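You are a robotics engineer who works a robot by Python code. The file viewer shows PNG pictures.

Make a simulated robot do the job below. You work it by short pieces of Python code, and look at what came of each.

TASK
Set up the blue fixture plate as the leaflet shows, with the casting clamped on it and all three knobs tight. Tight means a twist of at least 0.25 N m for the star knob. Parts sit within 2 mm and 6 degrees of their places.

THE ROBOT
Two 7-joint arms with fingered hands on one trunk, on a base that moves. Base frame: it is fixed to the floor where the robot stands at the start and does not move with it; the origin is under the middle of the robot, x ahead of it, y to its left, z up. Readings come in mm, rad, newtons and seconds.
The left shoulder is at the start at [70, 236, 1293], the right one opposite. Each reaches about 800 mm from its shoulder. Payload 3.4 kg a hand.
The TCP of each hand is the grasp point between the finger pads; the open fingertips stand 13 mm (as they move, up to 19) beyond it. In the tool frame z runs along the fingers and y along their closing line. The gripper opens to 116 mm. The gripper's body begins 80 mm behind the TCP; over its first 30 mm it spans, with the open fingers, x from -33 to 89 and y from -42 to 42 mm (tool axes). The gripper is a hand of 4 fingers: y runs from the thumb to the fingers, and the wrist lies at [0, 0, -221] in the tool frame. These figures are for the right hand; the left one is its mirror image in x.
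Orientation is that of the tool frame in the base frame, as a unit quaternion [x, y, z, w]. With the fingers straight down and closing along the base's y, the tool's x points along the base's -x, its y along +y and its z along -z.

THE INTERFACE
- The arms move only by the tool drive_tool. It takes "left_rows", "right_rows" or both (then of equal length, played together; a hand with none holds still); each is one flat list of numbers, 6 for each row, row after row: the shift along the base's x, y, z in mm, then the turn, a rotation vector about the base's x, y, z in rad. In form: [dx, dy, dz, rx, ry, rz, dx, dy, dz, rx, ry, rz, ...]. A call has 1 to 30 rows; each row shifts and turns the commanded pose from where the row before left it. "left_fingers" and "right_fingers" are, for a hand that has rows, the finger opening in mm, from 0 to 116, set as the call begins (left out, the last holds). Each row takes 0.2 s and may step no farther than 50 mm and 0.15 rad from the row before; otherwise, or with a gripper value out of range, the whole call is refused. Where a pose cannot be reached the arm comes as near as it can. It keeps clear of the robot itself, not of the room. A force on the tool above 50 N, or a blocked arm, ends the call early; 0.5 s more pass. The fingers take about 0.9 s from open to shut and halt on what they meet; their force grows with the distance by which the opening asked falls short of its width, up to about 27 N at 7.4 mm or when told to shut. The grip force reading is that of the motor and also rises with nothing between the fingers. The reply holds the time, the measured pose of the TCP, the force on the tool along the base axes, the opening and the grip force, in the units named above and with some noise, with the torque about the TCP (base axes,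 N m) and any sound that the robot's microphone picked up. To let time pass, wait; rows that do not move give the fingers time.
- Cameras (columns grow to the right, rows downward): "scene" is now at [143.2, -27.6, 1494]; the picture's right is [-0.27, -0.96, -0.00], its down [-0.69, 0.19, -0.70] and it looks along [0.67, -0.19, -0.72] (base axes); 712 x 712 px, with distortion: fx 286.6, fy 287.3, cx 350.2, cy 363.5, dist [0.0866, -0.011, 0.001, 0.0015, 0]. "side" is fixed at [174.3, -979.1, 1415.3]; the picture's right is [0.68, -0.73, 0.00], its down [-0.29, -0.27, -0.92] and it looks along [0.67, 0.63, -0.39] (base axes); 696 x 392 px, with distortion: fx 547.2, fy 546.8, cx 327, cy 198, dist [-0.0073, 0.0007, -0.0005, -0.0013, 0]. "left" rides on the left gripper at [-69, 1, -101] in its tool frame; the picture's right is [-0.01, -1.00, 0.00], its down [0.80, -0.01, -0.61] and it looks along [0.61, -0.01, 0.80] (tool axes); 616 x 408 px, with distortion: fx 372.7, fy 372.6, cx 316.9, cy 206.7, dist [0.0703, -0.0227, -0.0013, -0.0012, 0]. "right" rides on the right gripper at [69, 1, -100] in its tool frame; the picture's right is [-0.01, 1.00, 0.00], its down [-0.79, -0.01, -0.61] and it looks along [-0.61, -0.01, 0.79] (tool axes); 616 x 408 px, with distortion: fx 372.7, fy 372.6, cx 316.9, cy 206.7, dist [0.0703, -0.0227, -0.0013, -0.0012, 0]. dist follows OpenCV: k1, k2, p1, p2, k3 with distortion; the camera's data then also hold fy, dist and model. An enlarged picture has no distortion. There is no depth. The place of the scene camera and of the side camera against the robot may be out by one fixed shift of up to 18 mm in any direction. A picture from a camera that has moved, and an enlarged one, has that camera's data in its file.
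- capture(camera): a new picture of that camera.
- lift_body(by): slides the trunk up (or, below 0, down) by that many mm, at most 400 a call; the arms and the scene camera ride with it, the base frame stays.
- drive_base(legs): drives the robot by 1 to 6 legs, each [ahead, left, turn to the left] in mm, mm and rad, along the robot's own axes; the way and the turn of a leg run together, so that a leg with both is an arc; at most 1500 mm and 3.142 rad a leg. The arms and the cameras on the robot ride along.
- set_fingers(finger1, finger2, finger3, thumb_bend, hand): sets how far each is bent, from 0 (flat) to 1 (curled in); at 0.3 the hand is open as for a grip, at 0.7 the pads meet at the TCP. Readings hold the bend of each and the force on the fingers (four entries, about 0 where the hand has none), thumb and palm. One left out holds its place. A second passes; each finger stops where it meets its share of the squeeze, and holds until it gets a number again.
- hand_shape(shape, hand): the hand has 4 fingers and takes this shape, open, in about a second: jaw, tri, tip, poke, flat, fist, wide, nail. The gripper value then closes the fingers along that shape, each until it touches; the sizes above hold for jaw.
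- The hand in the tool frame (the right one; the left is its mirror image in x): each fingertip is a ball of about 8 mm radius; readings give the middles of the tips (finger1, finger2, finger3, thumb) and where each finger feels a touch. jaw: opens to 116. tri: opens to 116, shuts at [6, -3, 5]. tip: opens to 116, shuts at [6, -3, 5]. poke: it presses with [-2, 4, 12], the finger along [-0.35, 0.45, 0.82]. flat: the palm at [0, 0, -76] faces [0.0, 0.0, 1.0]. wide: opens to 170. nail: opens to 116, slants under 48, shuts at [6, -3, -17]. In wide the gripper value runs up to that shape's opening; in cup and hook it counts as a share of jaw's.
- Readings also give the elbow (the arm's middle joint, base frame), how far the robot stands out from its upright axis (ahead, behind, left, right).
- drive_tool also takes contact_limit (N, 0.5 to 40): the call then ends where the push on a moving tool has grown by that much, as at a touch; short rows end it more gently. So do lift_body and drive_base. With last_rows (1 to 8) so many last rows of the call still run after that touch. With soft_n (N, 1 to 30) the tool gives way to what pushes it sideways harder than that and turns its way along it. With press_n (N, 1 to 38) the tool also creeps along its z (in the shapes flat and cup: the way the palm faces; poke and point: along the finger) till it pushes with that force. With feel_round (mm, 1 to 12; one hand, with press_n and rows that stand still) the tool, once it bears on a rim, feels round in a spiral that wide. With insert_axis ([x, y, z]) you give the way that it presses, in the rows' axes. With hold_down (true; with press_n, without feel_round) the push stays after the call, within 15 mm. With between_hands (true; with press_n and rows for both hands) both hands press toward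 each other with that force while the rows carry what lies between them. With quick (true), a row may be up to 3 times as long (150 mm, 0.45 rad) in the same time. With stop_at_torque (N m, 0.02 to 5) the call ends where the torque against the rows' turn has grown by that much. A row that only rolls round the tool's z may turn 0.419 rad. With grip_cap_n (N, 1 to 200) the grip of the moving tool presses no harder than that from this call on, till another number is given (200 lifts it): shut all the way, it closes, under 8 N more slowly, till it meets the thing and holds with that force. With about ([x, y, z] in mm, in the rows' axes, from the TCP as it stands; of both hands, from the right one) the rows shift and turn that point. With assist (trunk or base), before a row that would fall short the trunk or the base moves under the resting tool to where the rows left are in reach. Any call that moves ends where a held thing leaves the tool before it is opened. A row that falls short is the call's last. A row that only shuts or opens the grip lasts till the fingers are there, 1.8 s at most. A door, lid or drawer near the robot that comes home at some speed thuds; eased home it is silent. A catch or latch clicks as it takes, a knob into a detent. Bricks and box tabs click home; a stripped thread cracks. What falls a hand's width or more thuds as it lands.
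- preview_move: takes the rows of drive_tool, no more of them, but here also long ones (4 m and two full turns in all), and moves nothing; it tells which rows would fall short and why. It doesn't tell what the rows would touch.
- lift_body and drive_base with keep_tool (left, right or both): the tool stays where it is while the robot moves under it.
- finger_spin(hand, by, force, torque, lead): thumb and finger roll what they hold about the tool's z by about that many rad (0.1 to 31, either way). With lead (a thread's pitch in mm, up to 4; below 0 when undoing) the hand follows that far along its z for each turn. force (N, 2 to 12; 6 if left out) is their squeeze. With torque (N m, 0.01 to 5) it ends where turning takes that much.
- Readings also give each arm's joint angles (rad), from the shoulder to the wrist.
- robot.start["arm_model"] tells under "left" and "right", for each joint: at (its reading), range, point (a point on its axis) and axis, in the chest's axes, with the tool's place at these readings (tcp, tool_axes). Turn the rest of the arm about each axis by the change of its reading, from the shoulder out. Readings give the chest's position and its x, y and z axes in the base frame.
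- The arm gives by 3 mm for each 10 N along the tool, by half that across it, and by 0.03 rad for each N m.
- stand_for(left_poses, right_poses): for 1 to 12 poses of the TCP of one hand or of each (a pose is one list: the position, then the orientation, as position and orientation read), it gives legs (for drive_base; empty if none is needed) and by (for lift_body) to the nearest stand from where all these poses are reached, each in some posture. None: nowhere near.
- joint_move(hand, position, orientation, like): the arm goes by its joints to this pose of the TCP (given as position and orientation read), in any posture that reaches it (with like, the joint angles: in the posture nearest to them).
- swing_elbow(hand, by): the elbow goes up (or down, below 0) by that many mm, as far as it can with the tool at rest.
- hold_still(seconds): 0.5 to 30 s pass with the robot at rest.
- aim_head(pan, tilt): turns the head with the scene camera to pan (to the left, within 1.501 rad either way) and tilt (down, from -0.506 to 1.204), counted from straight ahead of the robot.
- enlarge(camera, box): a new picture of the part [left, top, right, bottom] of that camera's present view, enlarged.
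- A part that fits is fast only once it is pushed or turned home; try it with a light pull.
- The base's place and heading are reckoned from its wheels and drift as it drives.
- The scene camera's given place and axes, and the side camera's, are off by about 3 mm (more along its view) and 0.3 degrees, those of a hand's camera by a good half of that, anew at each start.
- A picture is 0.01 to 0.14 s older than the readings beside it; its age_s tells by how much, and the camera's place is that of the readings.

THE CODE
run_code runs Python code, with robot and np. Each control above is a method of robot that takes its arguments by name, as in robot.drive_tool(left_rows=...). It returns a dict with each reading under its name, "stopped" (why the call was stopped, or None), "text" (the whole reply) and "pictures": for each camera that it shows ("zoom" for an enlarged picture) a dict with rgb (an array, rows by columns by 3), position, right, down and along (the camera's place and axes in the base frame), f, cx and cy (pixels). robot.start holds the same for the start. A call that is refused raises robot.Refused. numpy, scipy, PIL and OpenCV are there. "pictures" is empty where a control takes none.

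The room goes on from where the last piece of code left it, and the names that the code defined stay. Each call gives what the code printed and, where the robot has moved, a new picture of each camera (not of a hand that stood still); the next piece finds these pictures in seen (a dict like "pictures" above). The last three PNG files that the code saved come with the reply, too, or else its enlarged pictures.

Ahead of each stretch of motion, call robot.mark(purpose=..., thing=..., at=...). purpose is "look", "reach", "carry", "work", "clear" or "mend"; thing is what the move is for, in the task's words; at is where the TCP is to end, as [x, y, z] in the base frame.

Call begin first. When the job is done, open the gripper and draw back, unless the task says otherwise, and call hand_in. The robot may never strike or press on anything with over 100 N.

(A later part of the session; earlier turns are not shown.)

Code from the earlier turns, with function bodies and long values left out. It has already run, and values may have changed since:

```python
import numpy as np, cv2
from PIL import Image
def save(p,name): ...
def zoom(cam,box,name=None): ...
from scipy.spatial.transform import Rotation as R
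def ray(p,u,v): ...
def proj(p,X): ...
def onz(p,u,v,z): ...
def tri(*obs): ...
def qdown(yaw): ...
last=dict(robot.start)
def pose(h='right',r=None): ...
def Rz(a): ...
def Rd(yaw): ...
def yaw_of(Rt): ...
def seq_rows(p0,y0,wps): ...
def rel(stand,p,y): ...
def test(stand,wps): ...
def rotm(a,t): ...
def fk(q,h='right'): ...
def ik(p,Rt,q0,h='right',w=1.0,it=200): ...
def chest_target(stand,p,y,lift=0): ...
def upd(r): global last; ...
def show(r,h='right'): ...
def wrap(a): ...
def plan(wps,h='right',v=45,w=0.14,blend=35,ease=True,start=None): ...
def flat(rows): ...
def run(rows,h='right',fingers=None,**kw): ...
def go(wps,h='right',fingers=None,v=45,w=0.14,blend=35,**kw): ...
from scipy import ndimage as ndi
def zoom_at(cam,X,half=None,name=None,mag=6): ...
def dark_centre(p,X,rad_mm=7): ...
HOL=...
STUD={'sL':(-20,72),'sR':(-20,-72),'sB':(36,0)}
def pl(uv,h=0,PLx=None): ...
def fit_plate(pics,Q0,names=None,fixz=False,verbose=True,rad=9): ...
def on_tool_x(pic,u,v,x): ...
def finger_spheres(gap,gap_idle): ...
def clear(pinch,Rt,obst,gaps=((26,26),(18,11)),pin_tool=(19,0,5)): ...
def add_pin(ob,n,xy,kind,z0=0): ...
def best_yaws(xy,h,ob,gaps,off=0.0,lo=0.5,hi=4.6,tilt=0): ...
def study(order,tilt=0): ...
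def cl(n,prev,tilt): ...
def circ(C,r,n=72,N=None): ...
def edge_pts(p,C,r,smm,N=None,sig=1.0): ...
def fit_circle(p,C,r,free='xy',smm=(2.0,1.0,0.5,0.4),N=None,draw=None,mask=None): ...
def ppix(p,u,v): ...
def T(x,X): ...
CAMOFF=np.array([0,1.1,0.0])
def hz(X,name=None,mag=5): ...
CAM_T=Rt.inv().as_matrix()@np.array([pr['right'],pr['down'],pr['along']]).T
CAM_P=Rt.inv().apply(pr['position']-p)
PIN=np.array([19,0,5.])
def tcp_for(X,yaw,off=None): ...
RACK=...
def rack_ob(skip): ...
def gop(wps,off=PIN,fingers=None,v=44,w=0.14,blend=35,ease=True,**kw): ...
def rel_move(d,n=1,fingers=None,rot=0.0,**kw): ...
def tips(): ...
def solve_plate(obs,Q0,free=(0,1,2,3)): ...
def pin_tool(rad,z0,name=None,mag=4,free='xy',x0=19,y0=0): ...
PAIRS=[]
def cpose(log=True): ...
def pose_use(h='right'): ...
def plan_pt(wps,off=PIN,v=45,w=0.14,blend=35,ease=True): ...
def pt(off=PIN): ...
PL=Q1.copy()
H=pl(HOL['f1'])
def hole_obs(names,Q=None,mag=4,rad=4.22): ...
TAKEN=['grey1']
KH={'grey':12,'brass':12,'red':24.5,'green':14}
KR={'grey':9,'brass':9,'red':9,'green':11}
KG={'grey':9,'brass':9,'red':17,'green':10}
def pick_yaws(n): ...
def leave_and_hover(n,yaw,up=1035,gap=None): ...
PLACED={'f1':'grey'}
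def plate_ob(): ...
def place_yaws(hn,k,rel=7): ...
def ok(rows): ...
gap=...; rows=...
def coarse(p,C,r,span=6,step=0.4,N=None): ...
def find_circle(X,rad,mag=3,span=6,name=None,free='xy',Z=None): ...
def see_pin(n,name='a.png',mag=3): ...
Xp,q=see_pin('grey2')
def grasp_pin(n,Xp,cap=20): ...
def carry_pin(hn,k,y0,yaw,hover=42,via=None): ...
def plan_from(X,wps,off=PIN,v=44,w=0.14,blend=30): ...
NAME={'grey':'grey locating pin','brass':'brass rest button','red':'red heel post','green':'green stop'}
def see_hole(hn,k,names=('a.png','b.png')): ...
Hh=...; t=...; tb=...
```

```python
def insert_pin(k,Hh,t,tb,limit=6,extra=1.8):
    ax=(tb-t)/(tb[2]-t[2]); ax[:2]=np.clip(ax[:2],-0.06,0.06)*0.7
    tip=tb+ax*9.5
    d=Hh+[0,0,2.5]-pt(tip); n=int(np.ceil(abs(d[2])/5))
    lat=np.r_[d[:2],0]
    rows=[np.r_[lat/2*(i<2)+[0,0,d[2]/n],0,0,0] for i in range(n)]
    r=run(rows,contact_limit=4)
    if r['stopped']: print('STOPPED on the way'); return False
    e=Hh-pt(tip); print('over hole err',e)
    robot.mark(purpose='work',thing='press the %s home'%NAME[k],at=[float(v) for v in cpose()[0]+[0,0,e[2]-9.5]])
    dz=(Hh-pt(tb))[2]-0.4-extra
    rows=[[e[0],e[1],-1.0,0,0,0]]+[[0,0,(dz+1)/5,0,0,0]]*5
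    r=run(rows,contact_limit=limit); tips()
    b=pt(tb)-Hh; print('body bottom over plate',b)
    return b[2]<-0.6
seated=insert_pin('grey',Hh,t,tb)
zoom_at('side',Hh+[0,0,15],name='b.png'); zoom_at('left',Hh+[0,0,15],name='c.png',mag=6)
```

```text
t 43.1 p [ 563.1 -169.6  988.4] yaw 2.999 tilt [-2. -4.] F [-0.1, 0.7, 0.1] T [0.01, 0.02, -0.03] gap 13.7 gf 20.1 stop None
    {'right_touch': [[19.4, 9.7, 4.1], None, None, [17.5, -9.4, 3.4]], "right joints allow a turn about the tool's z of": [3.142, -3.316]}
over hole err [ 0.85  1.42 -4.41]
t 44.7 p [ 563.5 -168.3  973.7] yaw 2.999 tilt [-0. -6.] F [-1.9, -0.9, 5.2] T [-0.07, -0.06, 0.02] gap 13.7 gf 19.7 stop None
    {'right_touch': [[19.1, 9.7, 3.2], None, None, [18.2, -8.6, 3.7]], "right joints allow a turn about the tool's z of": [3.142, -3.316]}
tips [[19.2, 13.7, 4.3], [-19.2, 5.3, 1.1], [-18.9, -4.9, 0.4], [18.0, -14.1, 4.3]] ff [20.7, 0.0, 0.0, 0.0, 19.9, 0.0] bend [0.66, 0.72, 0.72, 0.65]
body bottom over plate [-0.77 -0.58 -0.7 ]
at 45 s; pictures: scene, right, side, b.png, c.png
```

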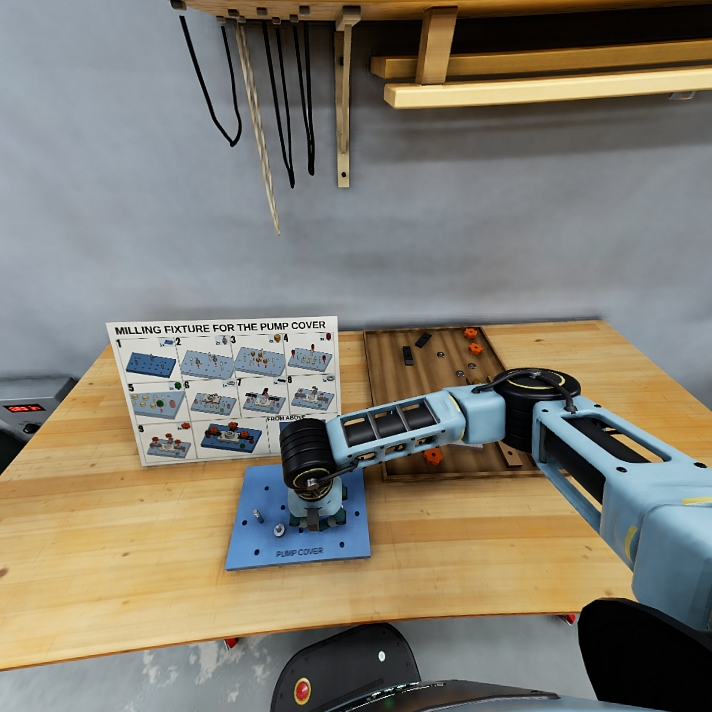

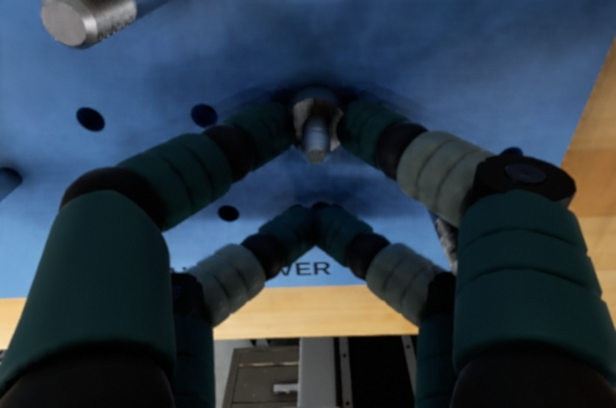

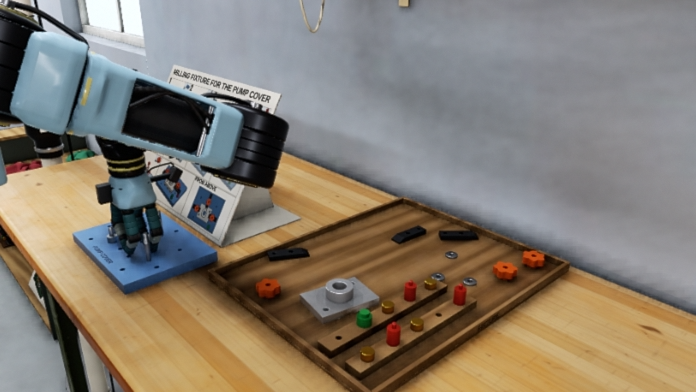

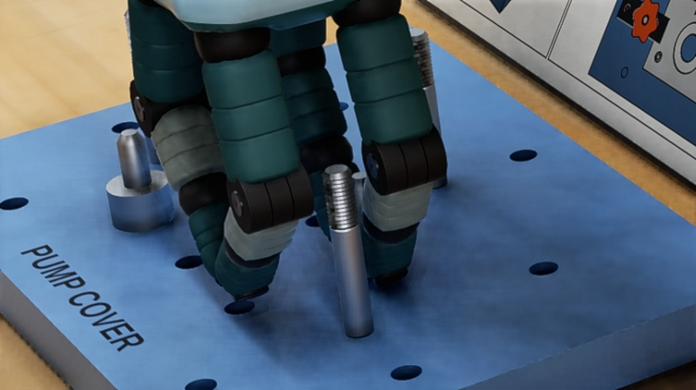

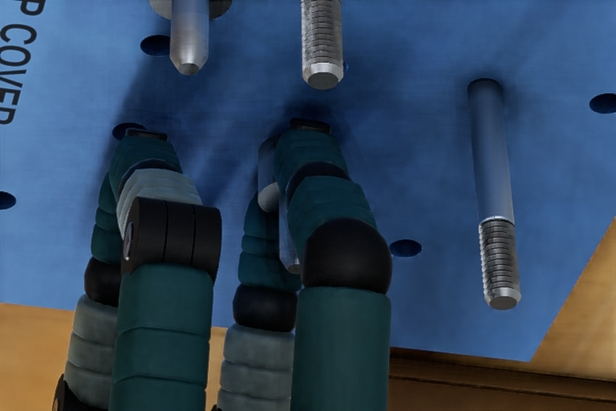

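```python
PLACED['b3']='grey'
for n in RACK:
    if n not in TAKEN: RACK[n]=RACK[n]+[1.8,0.5]
for n in ('brass1','brass2','brass3','brass4'): print(n,pick_yaws(n))
sv=dict(PLACED)
for hn in ('b1','b2','f3','f2'):
    print(hn,place_yaws(hn,'brass',6)); PLACED[hn]='brass'
PLACED=dict(sv)
for hn in ('b1','b2','f2','f3'):
    print(hn,place_yaws(hn,'brass',6)); PLACED[hn]='brass'
PLACED=dict(sv)
```

```text
brass1 ([(1.02, 4.8), (1.9, 6.3)], 6.3)
brass2 ([(-0.3, 6.4), (0.58, 19.1), (1.9, 4.2)], 19.1)
brass3 ([(1.06, 4.1), (3.02, 32.4)], 32.4)
brass4 ([(-0.3, 10.5), (0.34, 10.1), (4.22, 4.8)], 10.5)
b1 ([(4.2, 2.8), (5.4, 3.1)], 3.1)
b2 ([(3.6, 2.2)], 2.2)
f3 ([(2.12, 8.2), (2.68, 16.5), (4.0, 2.3)], 16.5)
f2 ([(2.48, 3.2), (3.6, 2.9)], 3.2)
b1 ([(4.2, 2.8), (5.4, 3.1)], 3.1)
b2 ([(3.6, 2.2)], 2.2)
f2 ([(2.48, 3.2), (3.76, 6.4), (4.2, 3.4)], 6.4)
f3 ([(2.48, 3.2), (4.0, 2.3)], 3.2)
at 45 s; pictures: none, as the robot has not moved
```

```python
def release_to(prev,n,yaw,relgap=24.5):
    k=n.rstrip('1234'); X0=pt(); y0=yaw_of(cpose()[1])%(2*np.pi); xy=RACK[n]; gap=2*KR[k]+9
    robot.mark(purpose='clear',thing=prev,at=[float(v) for v in cpose()[0]+[0,0,60]])
    mid=(X0[:2]+xy)/2
    wp=[([X0[0],X0[1],1050],None),([*mid,1052],(y0+yaw)/2),([xy[0],xy[1],1040],yaw),([xy[0],xy[1],959.7+KG[k]+26],yaw)]
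    up=np.array([[0,0,0,0,0,0],[0,0,8,0,0,0],[0,0,18,0,0,0],[0,0,26,0,0,0]],float)
    rows=plan_from(X0+[0,0,52],wp,blend=25)
    if not ok(np.vstack([up,rows])): return None
    if abs(gap-relgap)<3:
        run(up[:1],fingers=relgap); robot.mark(purpose='reach',thing=NAME[k],at=[float(v) for v in tcp_for([*xy,959.7+KG[k]],yaw)])
        r=run(np.vstack([up[1:],rows]))
    else:
        run(up,fingers=relgap); robot.mark(purpose='reach',thing=NAME[k],at=[float(v) for v in tcp_for([*xy,959.7+KG[k]],yaw)])
        r=run(rows,fingers=gap)
    print(r['right_joint angles']); return r
release_to('second grey locating pin','brass4',4.22,25)
Xp,q=see_pin('brass4'); zoom_at('left',Hh+[0,0,10],name='c.png',mag=6); zoom_at('side',Hh+[0,0,10],name='b.png',mag=6)
```

```text
t 47.4 p [ 563.4 -168.   973.5] yaw 2.999 tilt [-2. -6.] F [-1.5, -0.4, 0.1] T [-0.04, 0.0, -0.03] gap 24.6 gf 0.1 stop None
    {'left_mean force': [0.06, 0.16, -0.03], 'right_mean force': [0.2, -0.42, 0.69], "right joints allow a turn about the tool's z of": [3.142, -3.316]}
t 52.2 p [ 707.  -661.6  997.8] yaw -2.065 tilt [-4. -0.] F [0.3, -0.1, 0.3] T [-0.03, 0.02, -0.03] gap 25.4 gf 0.1 stop None
    {"right joints allow a turn about the tool's z of": [5.411, -0.349]}
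[1.059, 1.438, -1.368, 1.473, -1.607, 1.264, -2.508]
brass4 guess [ 713.71 -644.57  971.8 ] fit [ 714.73 -643.72  971.8 ] 0.99 free z (array([ 714.54, -644.01,  970.87,    9.  ]), 0.96)
at 52 s; pictures: scene, right, side, a.png, c.png, b.png
```

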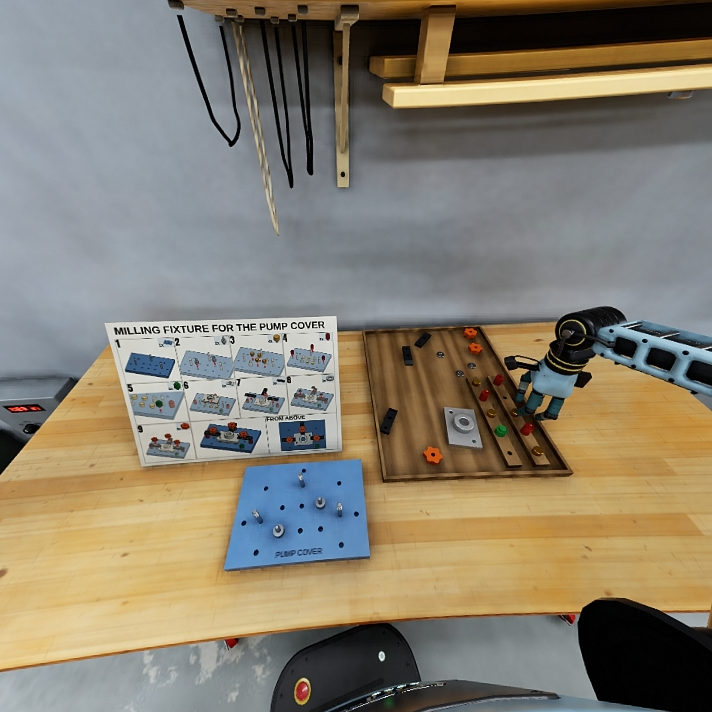

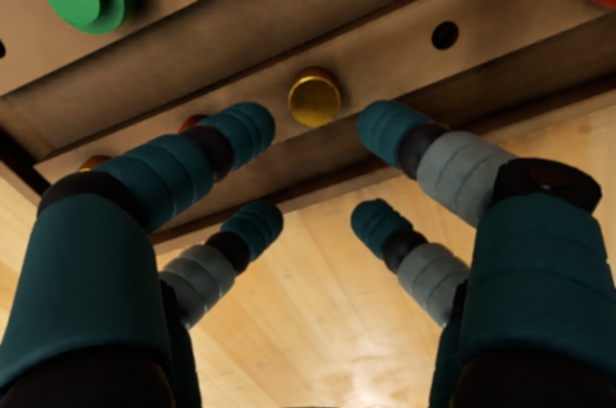

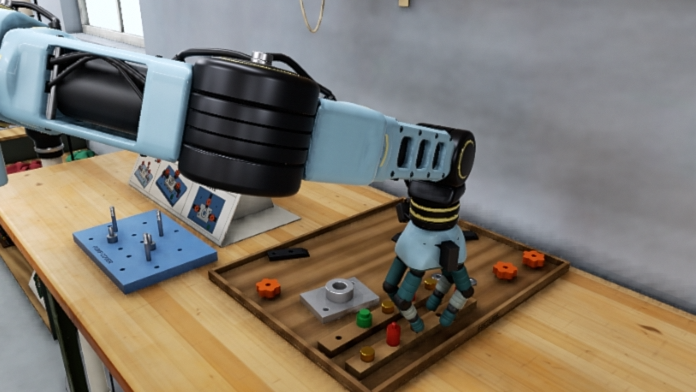

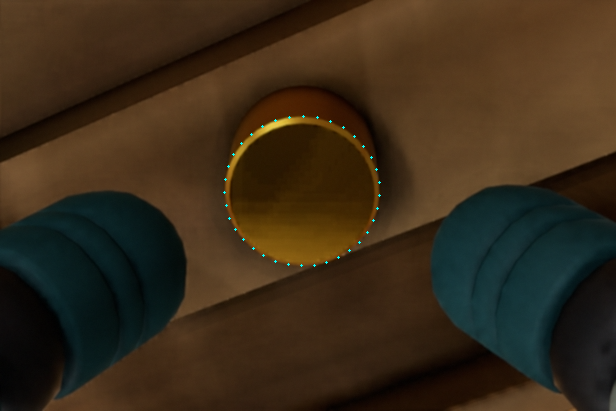

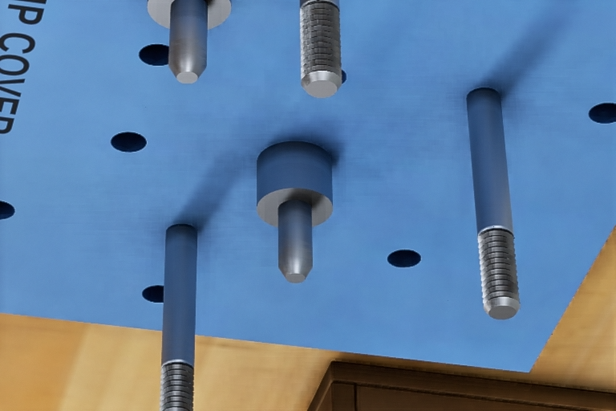

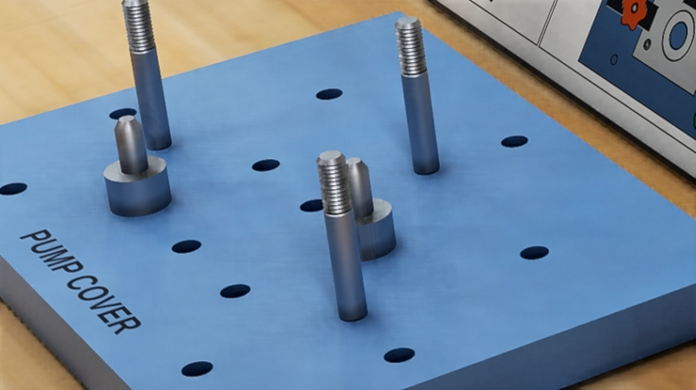

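```python
KH['brass']=11.2; KG['brass']=8.7
Xp=np.array([714.54,-644.01,970.9])
if grasp_pin('brass4',Xp):
    carry_pin('b1','brass',4.22,4.2,hover=44)
    Hh,q,t,tb=see_hole('b1','brass')
    zoom_at('side',Hh+[0,0,25],name='b.png'); zoom_at('left',Hh+[0,0,25],name='c.png',mag=5)
```

```text
t 53.4 p [ 703.6 -660.7  974.4] yaw -2.065 tilt [-7.  0.] F [-0.3, 0.3, 0.0] T [-0.01, 0.0, 0.0] gap 25.4 gf 0.0 stop None
    {"right joints allow a turn about the tool's z of": [5.411, -0.349]}
err [0.08 0.12 0.84]
t 54.9 p [ 703.6 -660.6  974.2] yaw -2.065 tilt [-7.  0.] F [-0.5, -0.1, 0.5] T [0.01, 0.02, -0.03] gap 12.2 gf 7.7 stop None
    {'left_mean force': [-0.27, 0.07, -0.03], 'right_mean force': [0.08, 0.0, -0.03], 'right_touch': [[19.1, 9.0, 3.7], None, None, [19.1, -8.5, 4.3]], "right joints allow a turn about the tool's z of": [5.411, -0.349]}
tips [[19.3, 14.7, 4.4], [-19.0, 4.6, 2.2], [-19.3, -7.3, 2.4], [17.7, -13.4, 4.7]] ff [9.1, 0.1, 0.0, 0.0, 8.8, 0.0] bend [0.66, 0.72, 0.71, 0.65]
t 60.3 p [ 581.2 -114.8 1020.7] yaw -2.087 tilt [ 6. -3.] F [-0.6, 0.1, -0.6] T [0.0, 0.01, -0.01] gap 11.7 gf 6.5 stop None
    {'right_touch': [[19.7, 9.2, 4.5], None, None, [18.7, -9.3, 4.5]], "right joints allow a turn about the tool's z of": [4.189, -2.094]}
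tips [[19.6, 13.8, 3.4], [-19.2, 5.8, 1.9], [-19.3, -7.3, 2.4], [17.4, -13.5, 4.8]] ff [5.6, 0.0, 0.0, 0.0, 5.8, 0.1] bend [0.66, 0.71, 0.71, 0.66]
[1.216, 0.239, -1.555, 1.833, -1.929, 1.597, -0.935]
in tool [19.09  0.04  2.5 ] r 9.0 q 0.42
in tool [19.97  0.34 13.7 ] r 9.0 q 0.67
hole [591.5  -99.75 960.62] q 1.0 guess [591.92 -99.51 960.62]
at 60 s; pictures: scene, right, side, a.png, b.png, c.png
```

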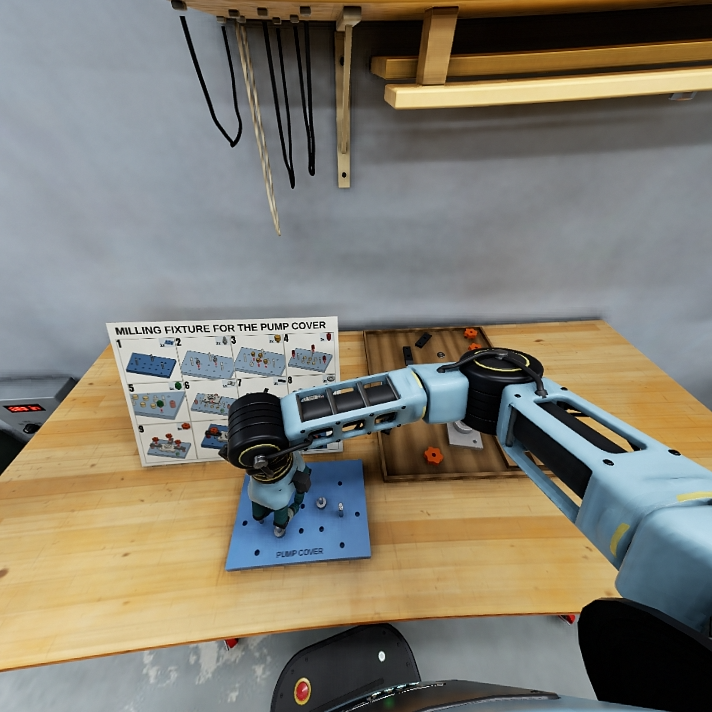

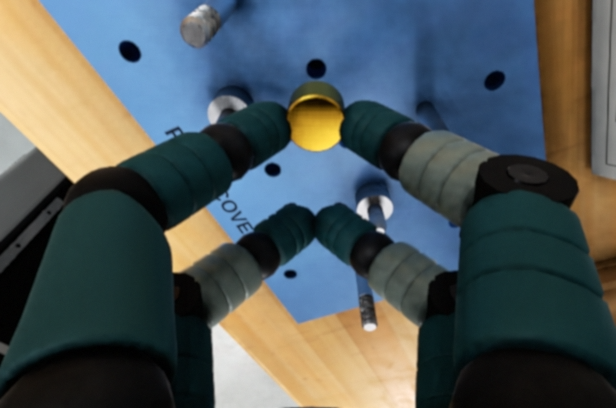

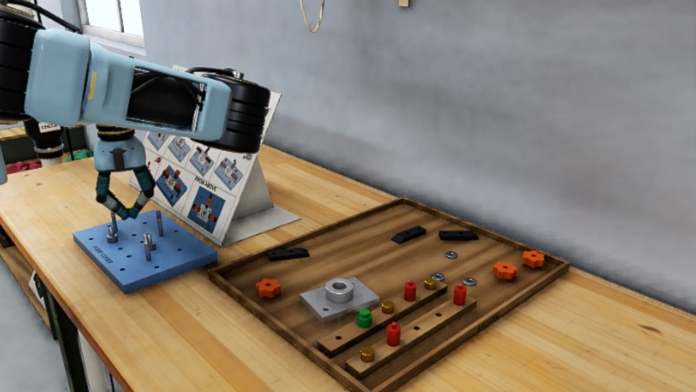

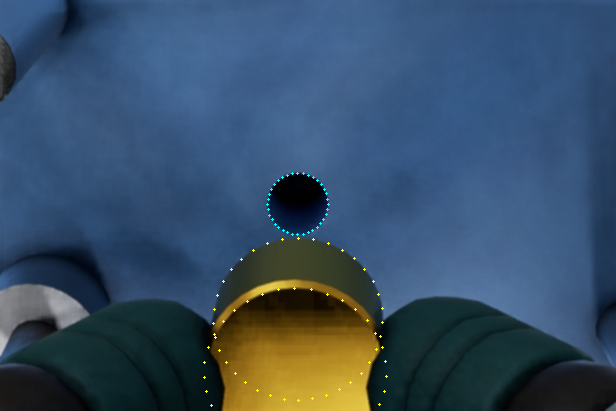

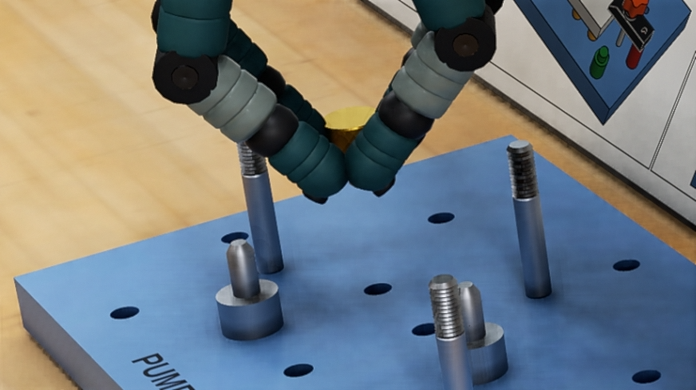

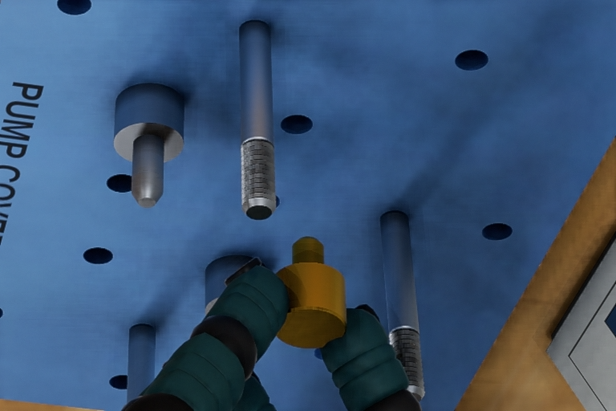

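```python
def held_fit(rad,z0,h,name='a.png',mag=4):
    p,Rt=cpose(); Z=hz(p+Rt.apply([19,0,z0+3]),mag=mag); im=Z['rgb'].copy()
    W=lambda t:Z['tcp']+Z['Rt'].apply(t); Tl=lambda X:Z['Rt'].inv().apply(X-Z['tcp'])
    uc=proj(Z,W([19,0,z0]))[0]; sc=Z['f']/115
    mask=lambda e:np.abs(e[:,0]-uc[0])<rad*sc*0.78
    best=None
    for dz in (-1.5,0,1.5,3):
        for dx in (-1,0,1):
            f=fit_circle(Z,W([19+dx,0,z0+dz]),rad,'xyz',smm=(0.5,0.4,0.3),mask=mask)
            if f is None: continue
            e,nrm,okk,s_=edge_pts(Z,f[0][:3],rad,0.25)
            if best is None or f[1]>best[1]+1e-9: best=f
    t=Tl(best[0][:3])
    fb=fit_circle(Z,W(t+[0,0,h]),rad,'xy',smm=(1.0,0.6,0.4),mask=lambda e:e[:,1]<proj(Z,W(t+[0,0,h]))[0][1]-0.3*rad*sc); tb=Tl(fb[0][:3])
    for c in (t,tb):
        for u,v in proj(Z,circ(W(c),rad,36)): cv2.circle(im,(int(round(u)),int(round(v))),1,(0,255,255),-1)
    if name: Image.fromarray(im).save(name)
    print('top',t,best[1],'bottom',tb,fb[1]); return t,tb
t,tb=held_fit(9,2.5,11.2)
Lf=zoom_at('left',pl((0,0)),mag=3); QL=fit_plate([Lf],[586.5,-135,959,-0.102],names=['f2','f3','b1','hFL','hBL','hBR','hB','hL'])
def left_corr(Z,Q=None):
    Q=QL if Q is None else Q; Z=dict(Z); Rr=Rz(PL[3]-Q[3])
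    Z['position']=Rr.apply(np.array(Z['position'])-Q[:3])+PL[:3]
    for k in ('right','down','along'): Z[k]=Rr.apply(Z[k])
    return Z
Z=left_corr(zoom_at('left',Hh+[0,0,40],mag=6)); im=Z['rgb'].copy(); p,Rt=cpose()
for c,rr in ((t,9),(tb,9),(tb+[0,0,8],4)):
    for u,v in proj(Z,circ(p+Rt.apply(c),rr,36)): cv2.circle(im,(int(round(u)),int(round(v))),1,(0,255,255),-1)
for u,v in proj(Z,circ(Hh,4.2,24)): cv2.circle(im,(int(round(u)),int(round(v))),1,(255,0,0),-1)
Image.fromarray(im).save('b.png')
```

```text
top [17.03 -0.    7.87] 0.58 bottom [18.22  0.29 19.08] 0.39
[ 585.22 -135.06  961.77] -0.1041 n 5 rms 0.09 ['f3', 'hFL', 'hBL', 'hB', 'hL']
at 60 s; pictures: a.png, b.png
```

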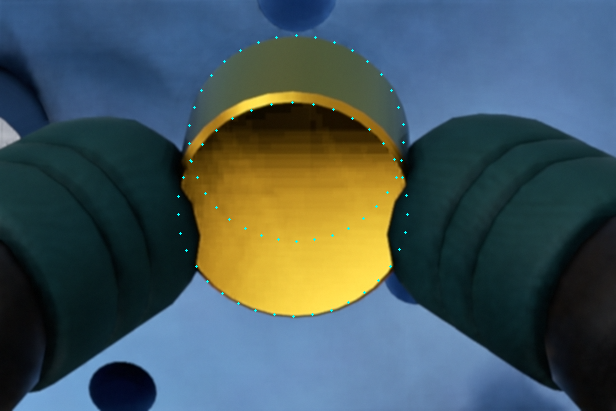

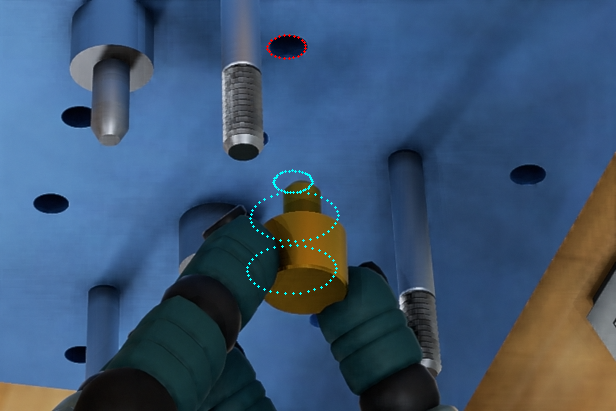

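```python
def overlay(Z,circs,name,col=(0,255,255)):
    im=Z['rgb'].copy()
    for c,rr in circs:
        for u,v in proj(Z,circ(c,rr,36)): cv2.circle(im,(int(round(u)),int(round(v))),1,col,-1)
    Image.fromarray(im).save(name); return im
def held_fit(rad,z0,h,Hh=None,mag=4,show_left=True):
    p,Rt=cpose(); Z=hz(p+Rt.apply([19,0,z0+3]),mag=mag)
    W=lambda t:Z['tcp']+Z['Rt'].apply(t); Tl=lambda X:Z['Rt'].inv().apply(X-Z['tcp'])
    sc=Z['f']/115; out=[]
    for zz,sg in ((z0,1),(z0+h,-1)):
        vc=proj(Z,W([19.3,0,zz]))[0][1]; best=None
        for dx in (-1,0,1):
            f=fit_circle(Z,W([19.3+dx,0,zz]),rad,'xy',smm=(0.8,0.5,0.3),mask=lambda e:sg*(e[:,1]-vc)>0.3*rad*sc)
            if f is not None and (best is None or f[1]>best[1]): best=f
        out.append((Tl(best[0][:3]),best[1]))
    t,tb=out[0][0],out[1][0]; print('top',out[0],'bottom',out[1])
    a=overlay(Z,[(W(t),rad),(W(tb),rad)]+([(Hh,4.22)] if Hh is not None else []),'a.png')
    if show_left:
        Zl=left_corr(zoom_at('left',W(tb)-[0,0,12],mag=6)); ax=(tb-t)/h
        overlay(Zl,[(W(t),rad),(W(tb),rad),(W(tb+ax*8),4)]+([(Hh,4.22)] if Hh is not None else []),'b.png')
    return t,tb
t,tb=held_fit(9,2.5,11.2,Hh)
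```

```text
top (array([20.08,  0.08,  2.5 ]), 0.33) bottom (array([19.99,  0.36, 13.7 ]), 0.43)
at 60 s; pictures: a.png, b.png
```

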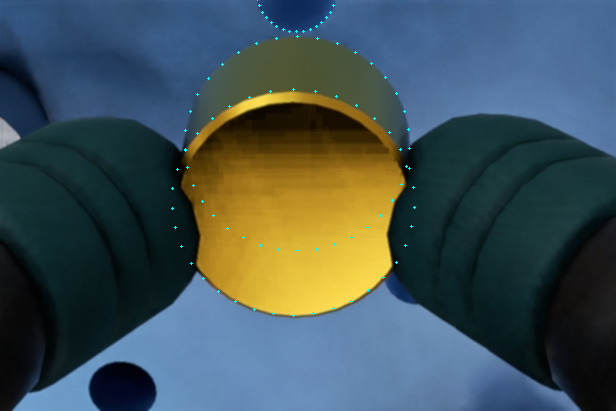

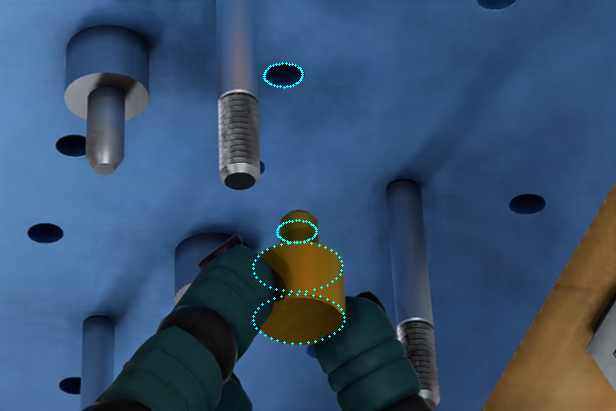

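```python
def insert_pin(k,Hh,t,tb,limit=6,extra=1.6):
    ax=(tb-t)/(tb[2]-t[2]); ax[:2]=np.clip(ax[:2],-0.06,0.06)*0.7
    tip=tb+ax*10
    d=Hh+[0,0,3.0]-pt(tip); n=int(np.ceil(abs(d[2])/5))
    lat=np.r_[d[:2],0]
    rows=[np.r_[lat/2*(i<2)+[0,0,d[2]/n],0,0,0] for i in range(n)]
    r=run(rows,contact_limit=4)
    if r['stopped']: print('STOPPED on the way'); return False
    e=Hh-pt(tip); print('over hole err',e)
    robot.mark(purpose='work',thing='press the %s home'%NAME[k],at=[float(v) for v in cpose()[0]+[0,0,e[2]-10]])
    dz=(Hh-pt(tb))[2]-0.4-extra
    rows=[[e[0],e[1],-1.0,0,0,0]]+[[0,0,(dz+1)/5,0,0,0]]*5
    r=run(rows,contact_limit=limit); tips()
    b=pt(tb)-Hh; print('body bottom over plate',b)
    return b[2]<-0.5
def look(X,dz=12):
    zoom_at('side',np.array(X)+[0,0,dz],name='b.png'); zoom_at('left',np.array(X)+[0,0,dz],name='c.png',mag=6)
seated=insert_pin('brass',Hh,np.array([19.8,0.1,2.8]),np.array([19.75,0.35,14.0])); look(Hh)
```

```text
t 62.4 p [ 580.4 -118.7  988.5] yaw -2.087 tilt [ 6. -3.] F [-0.4, 0.6, -0.3] T [0.0, -0.01, 0.04] gap 10.8 gf 4.9 stop None
    {'right_touch': [[20.0, 8.9, 4.5], None, None, [19.2, -9.8, 4.9]], "right joints allow a turn about the tool's z of": [4.363, -2.094]}
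over hole err [-0.43  0.92 -2.57]
t 64.0 p [ 580.8 -116.7  974.3] yaw -2.087 tilt [ 9. -4.] F [1.0, 0.1, 1.2] T [0.02, 0.0, -0.05] gap 10.9 gf 4.6 stop None
    {'right_touch': [[20.3, 8.8, 5.2], None, None, [20.3, -9.1, 4.9]], "right joints allow a turn about the tool's z of": [4.538, -2.094]}
tips [[18.5, 15.1, 4.8], [-18.9, 7.2, 1.5], [-19.3, -7.3, 2.4], [17.4, -13.5, 4.8]] ff [6.0, 0.1, 0.0, 0.1, 4.8, 0.1] bend [0.65, 0.71, 0.71, 0.66]
body bottom over plate [-1.07  0.86 -1.17]
at 64 s; pictures: scene, right, side, b.png, c.png
```

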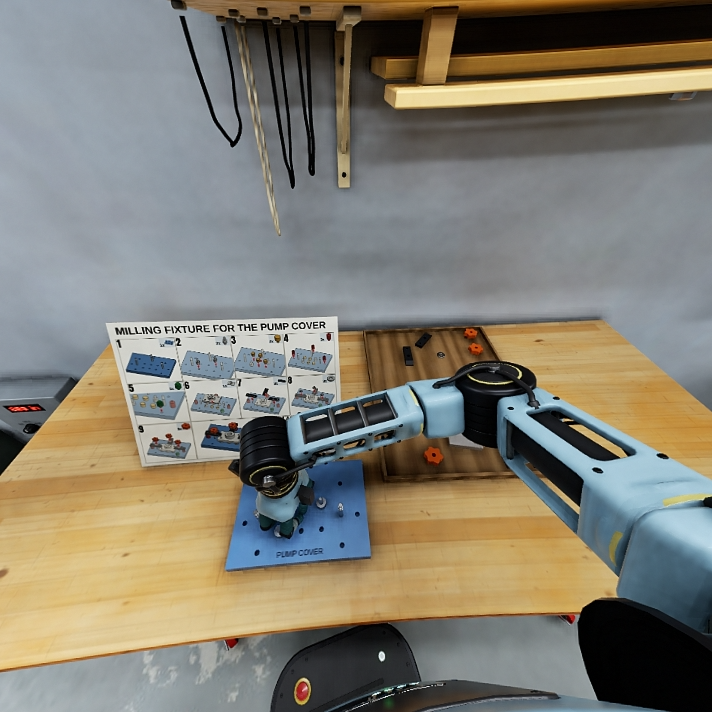

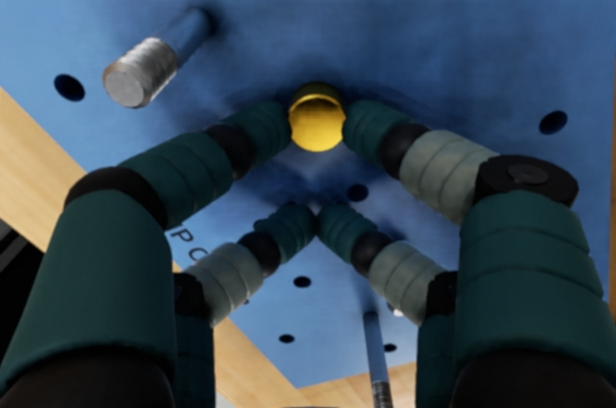

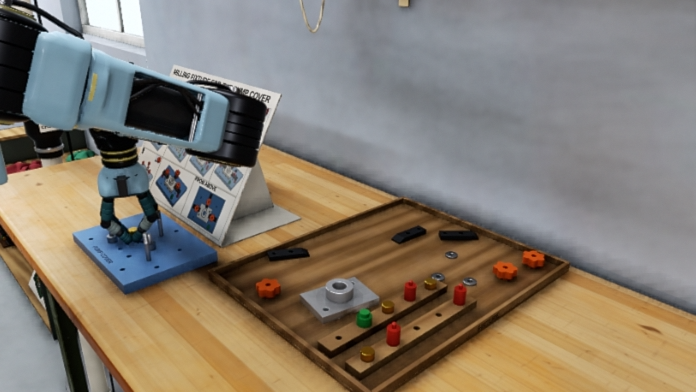

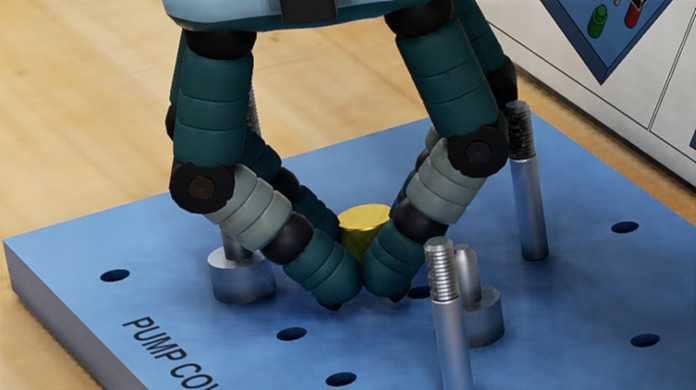

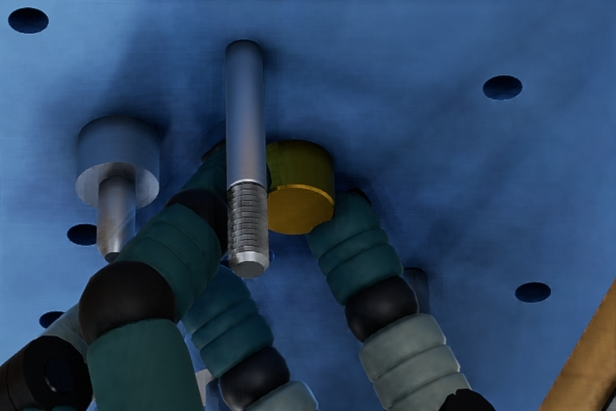

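```python
PLACED['b1']='brass'; KG['brass']=8.5
def grasp_pin(n,Xp,cap=20):
    k=n.rstrip('1234'); tgt=np.array(Xp)-[0,0,KH[k]-KG[k]]
    r=gop([(tgt+[0,0,14],None),(tgt,None)],v=12,blend=5)
    e=tgt-pt(); print('err',e)
    if np.abs(e).max()>1.2: rel_move(e*0.9,1); print('err',tgt-pt())
    ZT=cpose()[0][2]-Xp[2]
    r=rel_move([0,0,0],1,fingers=2*KR[k]-10,grip_cap_n=cap); tips()
    good=last['right_finger forces'][0]>3 and last['right_finger forces'][4]>3
    if good: TAKEN.append(n)
    return ZT if good else None
def fetch(prev,n,y0,hn,y1,relgap=25,hover=44):
    global Hh,t,tb,Xp
    k=n.rstrip('1234')
    if release_to(prev,n,y0,relgap) is None: return
    Xp,q=see_pin(n,'c.png')
    if q<0.75: print('poor fit'); return
    zoom_at('left',pl((-20,0),10),name='c.png',mag=3.5)
    Xp[2]=959.7+KH[k]
    zt=grasp_pin(n,Xp)
    if zt is None: print('no grip'); return
    if carry_pin(hn,k,y0,y1,hover=hover) is None: return
    Hh,q,Z,im=find_circle(pl(HOL[hn]),4.22,mag=3,span=4); print('hole',Hh,q,'guess',pl(HOL[hn]),'zt',zt)
    t,tb=held_fit(KR[k],zt,KH[k],Hh)
def see_pin(n,name='a.png',mag=3):
    k=n.rstrip('1234'); X=np.r_[RACK[n],959.7+KH[k]]
    C,q,Z,im=find_circle(X,KR[k],mag,name=name); f=fit_circle(Z,C,KR[k],'xyz',smm=(0.6,0.4))
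    print(n,'guess',X,'fit',C,q,'free z',f); return C,q
fetch('first brass rest button','brass3',3.02,'b2',3.6,relgap=24)
```

```text
t 66.0 p [ 580.2 -115.4 1024. ] yaw -2.085 tilt [ 9. -4.] F [0.1, 0.3, -0.6] T [0.01, -0.01, 0.01] gap 23.2 gf 0.0 stop None
    {"right joints allow a turn about the tool's z of": [4.189, -2.094]}
t 70.4 p [ 597.7 -632.5 1000.1] yaw 3.021 tilt [-2.  0.] F [-0.2, 0.0, 0.0] T [-0.01, -0.02, -0.02] gap 26.9 gf 0.1 stop None
    {"right joints allow a turn about the tool's z of": [4.014, -1.745]}
[1.023, 1.799, -1.48, 1.974, -1.632, 1.117, -1.154]
brass3 guess [ 618.88 -634.37  970.9 ] fit [ 619.32 -635.17  970.9 ] 0.9 free z (array([ 618.82, -635.07,  969.36,    9.  ]), 0.88)
t 71.5 p [ 601.4 -633.2  971.6] yaw 3.023 tilt [-4.  2.] F [0.6, -1.4, -0.3] T [0.01, 0.0, 0.03] gap 26.9 gf 0.1 stop None
    {"right joints allow a turn about the tool's z of": [4.014, -1.745]}
err [-0.22  0.47  1.07]
t 72.9 p [ 601.5 -633.1  971.4] yaw 3.021 tilt [-2.  2.] F [1.0, 0.1, -0.5] T [0.0, -0.02, 0.0] gap 14.6 gf 20.0 stop None
    {'left_mean force': [-0.2, -0.08, 0.04], 'right_mean force': [0.05, -0.14, -0.04], 'right_touch': [[17.8, 8.7, 3.0], None, None, [17.8, -8.8, 4.0]], "right joints allow a turn about the tool's z of": [4.014, -1.745]}
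tips [[18.4, 14.1, 3.9], [-19.1, 5.3, 0.5], [-19.2, -4.6, 1.7], [17.7, -12.8, 3.1]] ff [17.5, 0.0, 0.1, 0.0, 17.5, 0.0] bend [0.66, 0.72, 0.72, 0.65]
t 77.7 p [ 567.3 -144.7 1018. ] yaw -2.684 tilt [-1. -2.] F [-0.7, -0.8, -1.1] T [0.01, -0.01, -0.01] gap 14.1 gf 19.5 stop None
    {'right_touch': [[18.3, 9.1, 4.2], None, None, [17.6, -9.6, 4.5]], "right joints allow a turn about the tool's z of": [3.491, -2.618]}
tips [[18.6, 12.5, 3.8], [-19.1, 5.3, 0.5], [-19.2, -4.6, 1.7], [17.7, -12.8, 3.1]] ff [16.9, 0.1, 0.0, 0.0, 17.0, 0.1] bend [0.67, 0.72, 0.72, 0.65]
[1.185, 0.339, -1.541, 1.963, -1.948, 1.616, -0.314]
hole [ 587.77 -137.11  960.62] 1.0 guess [ 588.1  -135.31  960.62] zt 1.2818710489432306
Traceback (most recent call last):
  File "code38", line 30, in <module>
    fetch('first brass rest button','brass3',3.02,'b2',3.6,relgap=24)
    ~~~~~^^^^^^^^^^^^^^^^^^^^^^^^^^^^^^^^^^^^^^^^^^^^^^^^^^^^^^^^^^^^
  File "code38", line 25, in fetch
    t,tb=held_fit(KR[k],zt,KH[k],Hh)
         ~~~~~~~~^^^^^^^^^^^^^^^^^^^
  File "code36", line 16, in held_fit
    out.append((Tl(best[0][:3]),best[1]))
                   ~~~~^^^
TypeError: 'NoneType' object is not subscriptable
at 78 s; pictures: scene, right, side, c.png
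```

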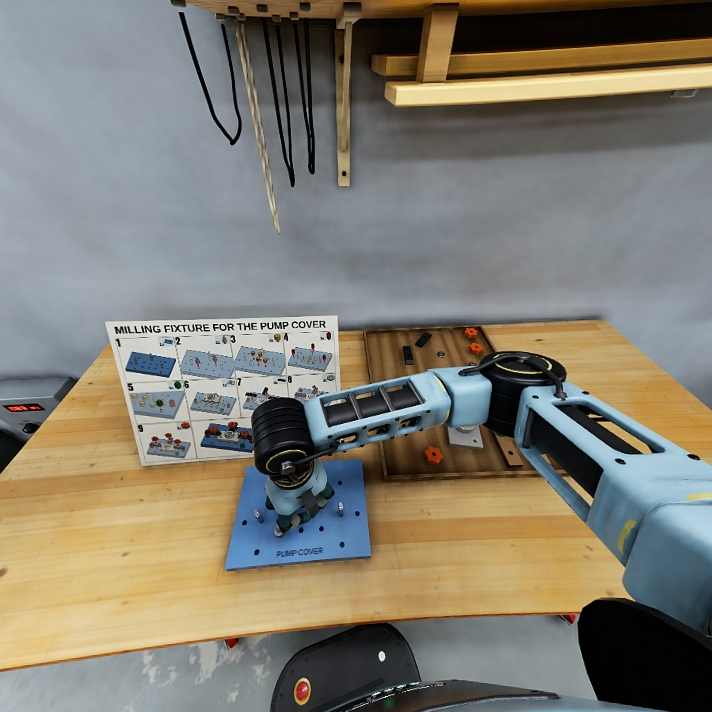

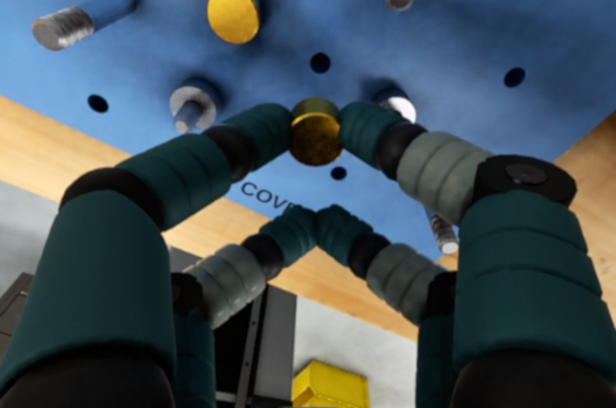

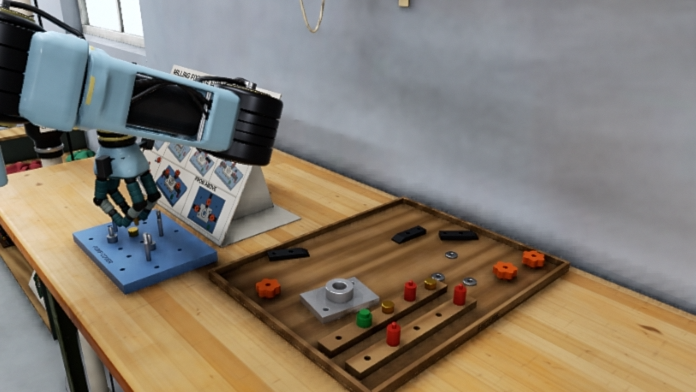

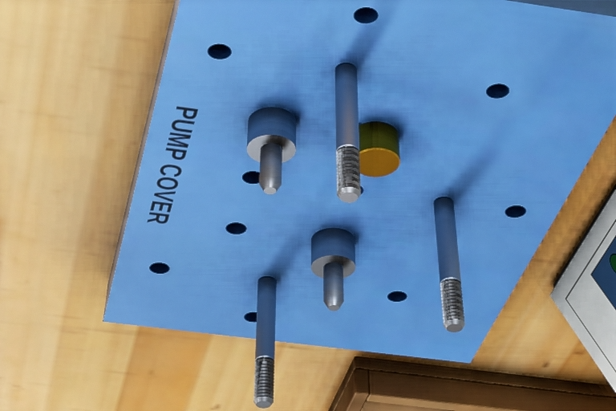

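```python
p,Rt=cpose(); Z=hz(p+Rt.apply([19,0,5]),mag=4)
W=lambda t:Z['tcp']+Z['Rt'].apply(t)
overlay(Z,[(W([18.5,0,1.3]),9),(W([18.5,0,12.5]),9)],'a.png')
Zl=left_corr(zoom_at('left',W([19,0,15]),mag=6)); overlay(Zl,[(W([18.5,0,1.3]),9),(W([18.5,0,12.5]),9),(W([18.5,0,21]),4)],'b.png')
zoom_at('side',W([19,0,15]),name='c.png')
```

```text
at 78 s; pictures: a.png, b.png, c.png
```

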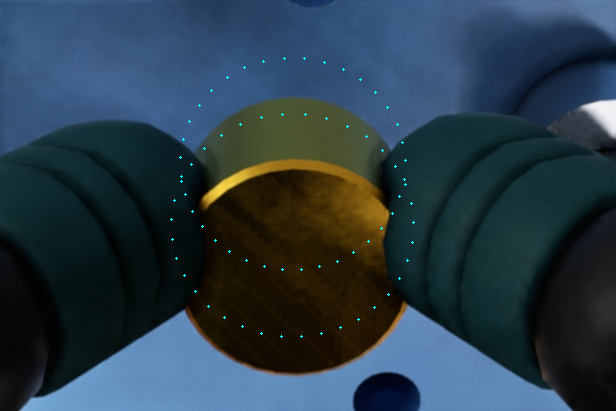

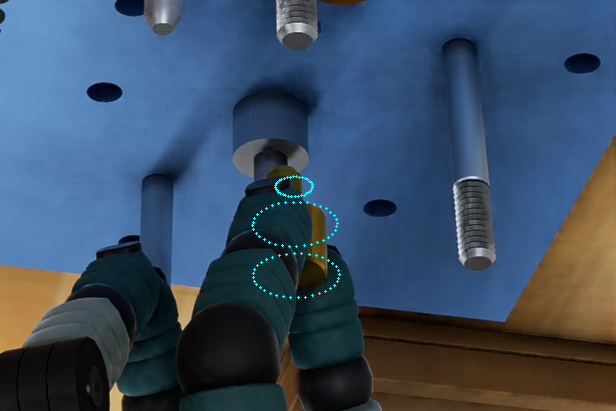

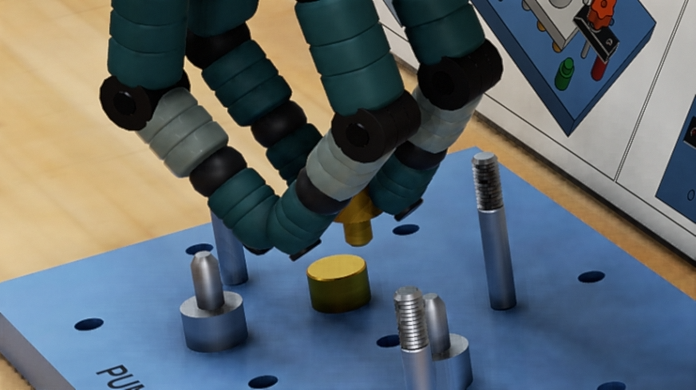

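```python
def held_fit(rad,z0,h,Z=None,xs=np.arange(14.5,23.6,1.0)):
    W=lambda t:Z['tcp']+Z['Rt'].apply(t); Tl=lambda X:Z['Rt'].inv().apply(X-Z['tcp'])
    sc=Z['f']/115
    def one(zz,sg,x):
        vc=proj(Z,W([x,0,zz]))[0][1]
        f=fit_circle(Z,W([x,0,zz]),rad,'xy',smm=(0.7,0.4,0.3),mask=lambda e:sg*(e[:,1]-vc)>0.3*rad*sc)
        return None if f is None else (Tl(f[0][:3]),f[1])
    best=None
    for x in xs:
        a=one(z0,1,x); b=one(z0+h,-1,x)
        if a is None or b is None: continue
        s=a[1]+b[1]-0.05*np.abs(a[0][:2]-b[0][:2]).sum()
        if best is None or s>best[0]: best=(s,a,b)
    print('top',best[1],'bottom',best[2]); return best[1][0],best[2][0]
def plate_local(Z,names):
    """plate pose in the frame of this one picture"""
    obs=[]
    for n in names:
        X=pl(HOL[n]); u,v=proj(Z,X)[0]
        if not(25<u<Z['rgb'].shape[1]-25 and 25<v<Z['rgb'].shape[0]-25): continue
        f=fit_circle(Z,coarse(Z,X,4.22,4),4.22,'xy',smm=(0.8,0.5,0.4))
        if f is not None and f[1]>0.85: obs.append((Z,n,proj(Z,f[0][:3])[0],f[0]))
    return obs
def hz_box(box):
    Z=dict(zoom('right',box)); Rc=np.array([Z['right'],Z['down'],Z['along']]).T@CAM_T.T
    Z['position']=np.array(Z['position'])+Rc@CAMOFF; Z['Rt']=R.from_matrix(Rc); Z['tcp']=np.array(Z['position'])-Rc@(CAM_P+CAMOFF); return Z
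def in_tool(Z,X): return Z['Rt'].inv().apply(np.array(X)-Z['tcp'])
def from_tool(Z,t): return Z['tcp']+Z['Rt'].apply(t)
def aim(hn,k,zt):
    Z=hz_box([200,30,434,185])
    C,q,_,_=find_circle(pl(HOL[hn]),4.22,span=4,Z=Z); f=fit_circle(Z,C,4.22,'xyz',smm=(0.5,0.4))
    t,tb=held_fit(KR[k],zt,KH[k],Z)
    print('hole',C,q,'free z',f[0][:3],'in tool',in_tool(Z,C))
    overlay(Z,[(from_tool(Z,t),KR[k]),(from_tool(Z,tb),KR[k]),(C,4.22)],'a.png')
    return Z,C,t,tb
Z,Hh,t,tb=aim('b2','brass',2.0)
obs=hole_obs(['b2','f2','f3','hFL','hBR','hL','hFR','hBL']); print([o[1] for o in obs]); Q=solve_plate(obs,PL)
for y in np.arange(3.4,3.85,0.05): print(round(y,2),clear([*pl(HOL['b2'])[:2],PL[2]+8],Rd(y),plate_ob(),((24,24),(14,0)),pin_tool=(tb[0],0,5)))
```

```text
top (array([14.87,  0.01,  2.  ]), 0.42) bottom (array([15.06,  0.05, 13.2 ]), 0.38)
hole [ 587.78 -137.1   960.62] 1.0 free z [ 587.22 -137.39  958.49] in tool [20.79  1.99 57.84]
['b2', 'f3', 'hFL', 'hBR']
plate [ 588.12 -137.1   961.01] -0.1041 res [ 0.14 -0.22  0.2  -0.11 -0.12  0.14 -0.15  0.12]
3.4 (np.float64(-3.3490979520272113), 'b1_0')
3.45 (np.float64(-2.7309465743449985), 'b1_0')
3.5 (np.float64(-2.005010695940631), 'b1_0')
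3.55 (np.float64(-1.1870764079662246), 'b1_0')
3.6 (np.float64(-0.7618889809879823), 'b3_0')
3.65 (np.float64(-2.5122695503096537), 'b3_0')
3.7 (np.float64(-4.214165512969762), 'b3_0')
3.75 (np.float64(-5.801164807617315), 'b3_0')
3.8 (np.float64(-7.189798324116779), 'b3_0')
3.85 (np.float64(-8.872805762817963), 'b3_0')
at 78 s; pictures: a.png
```

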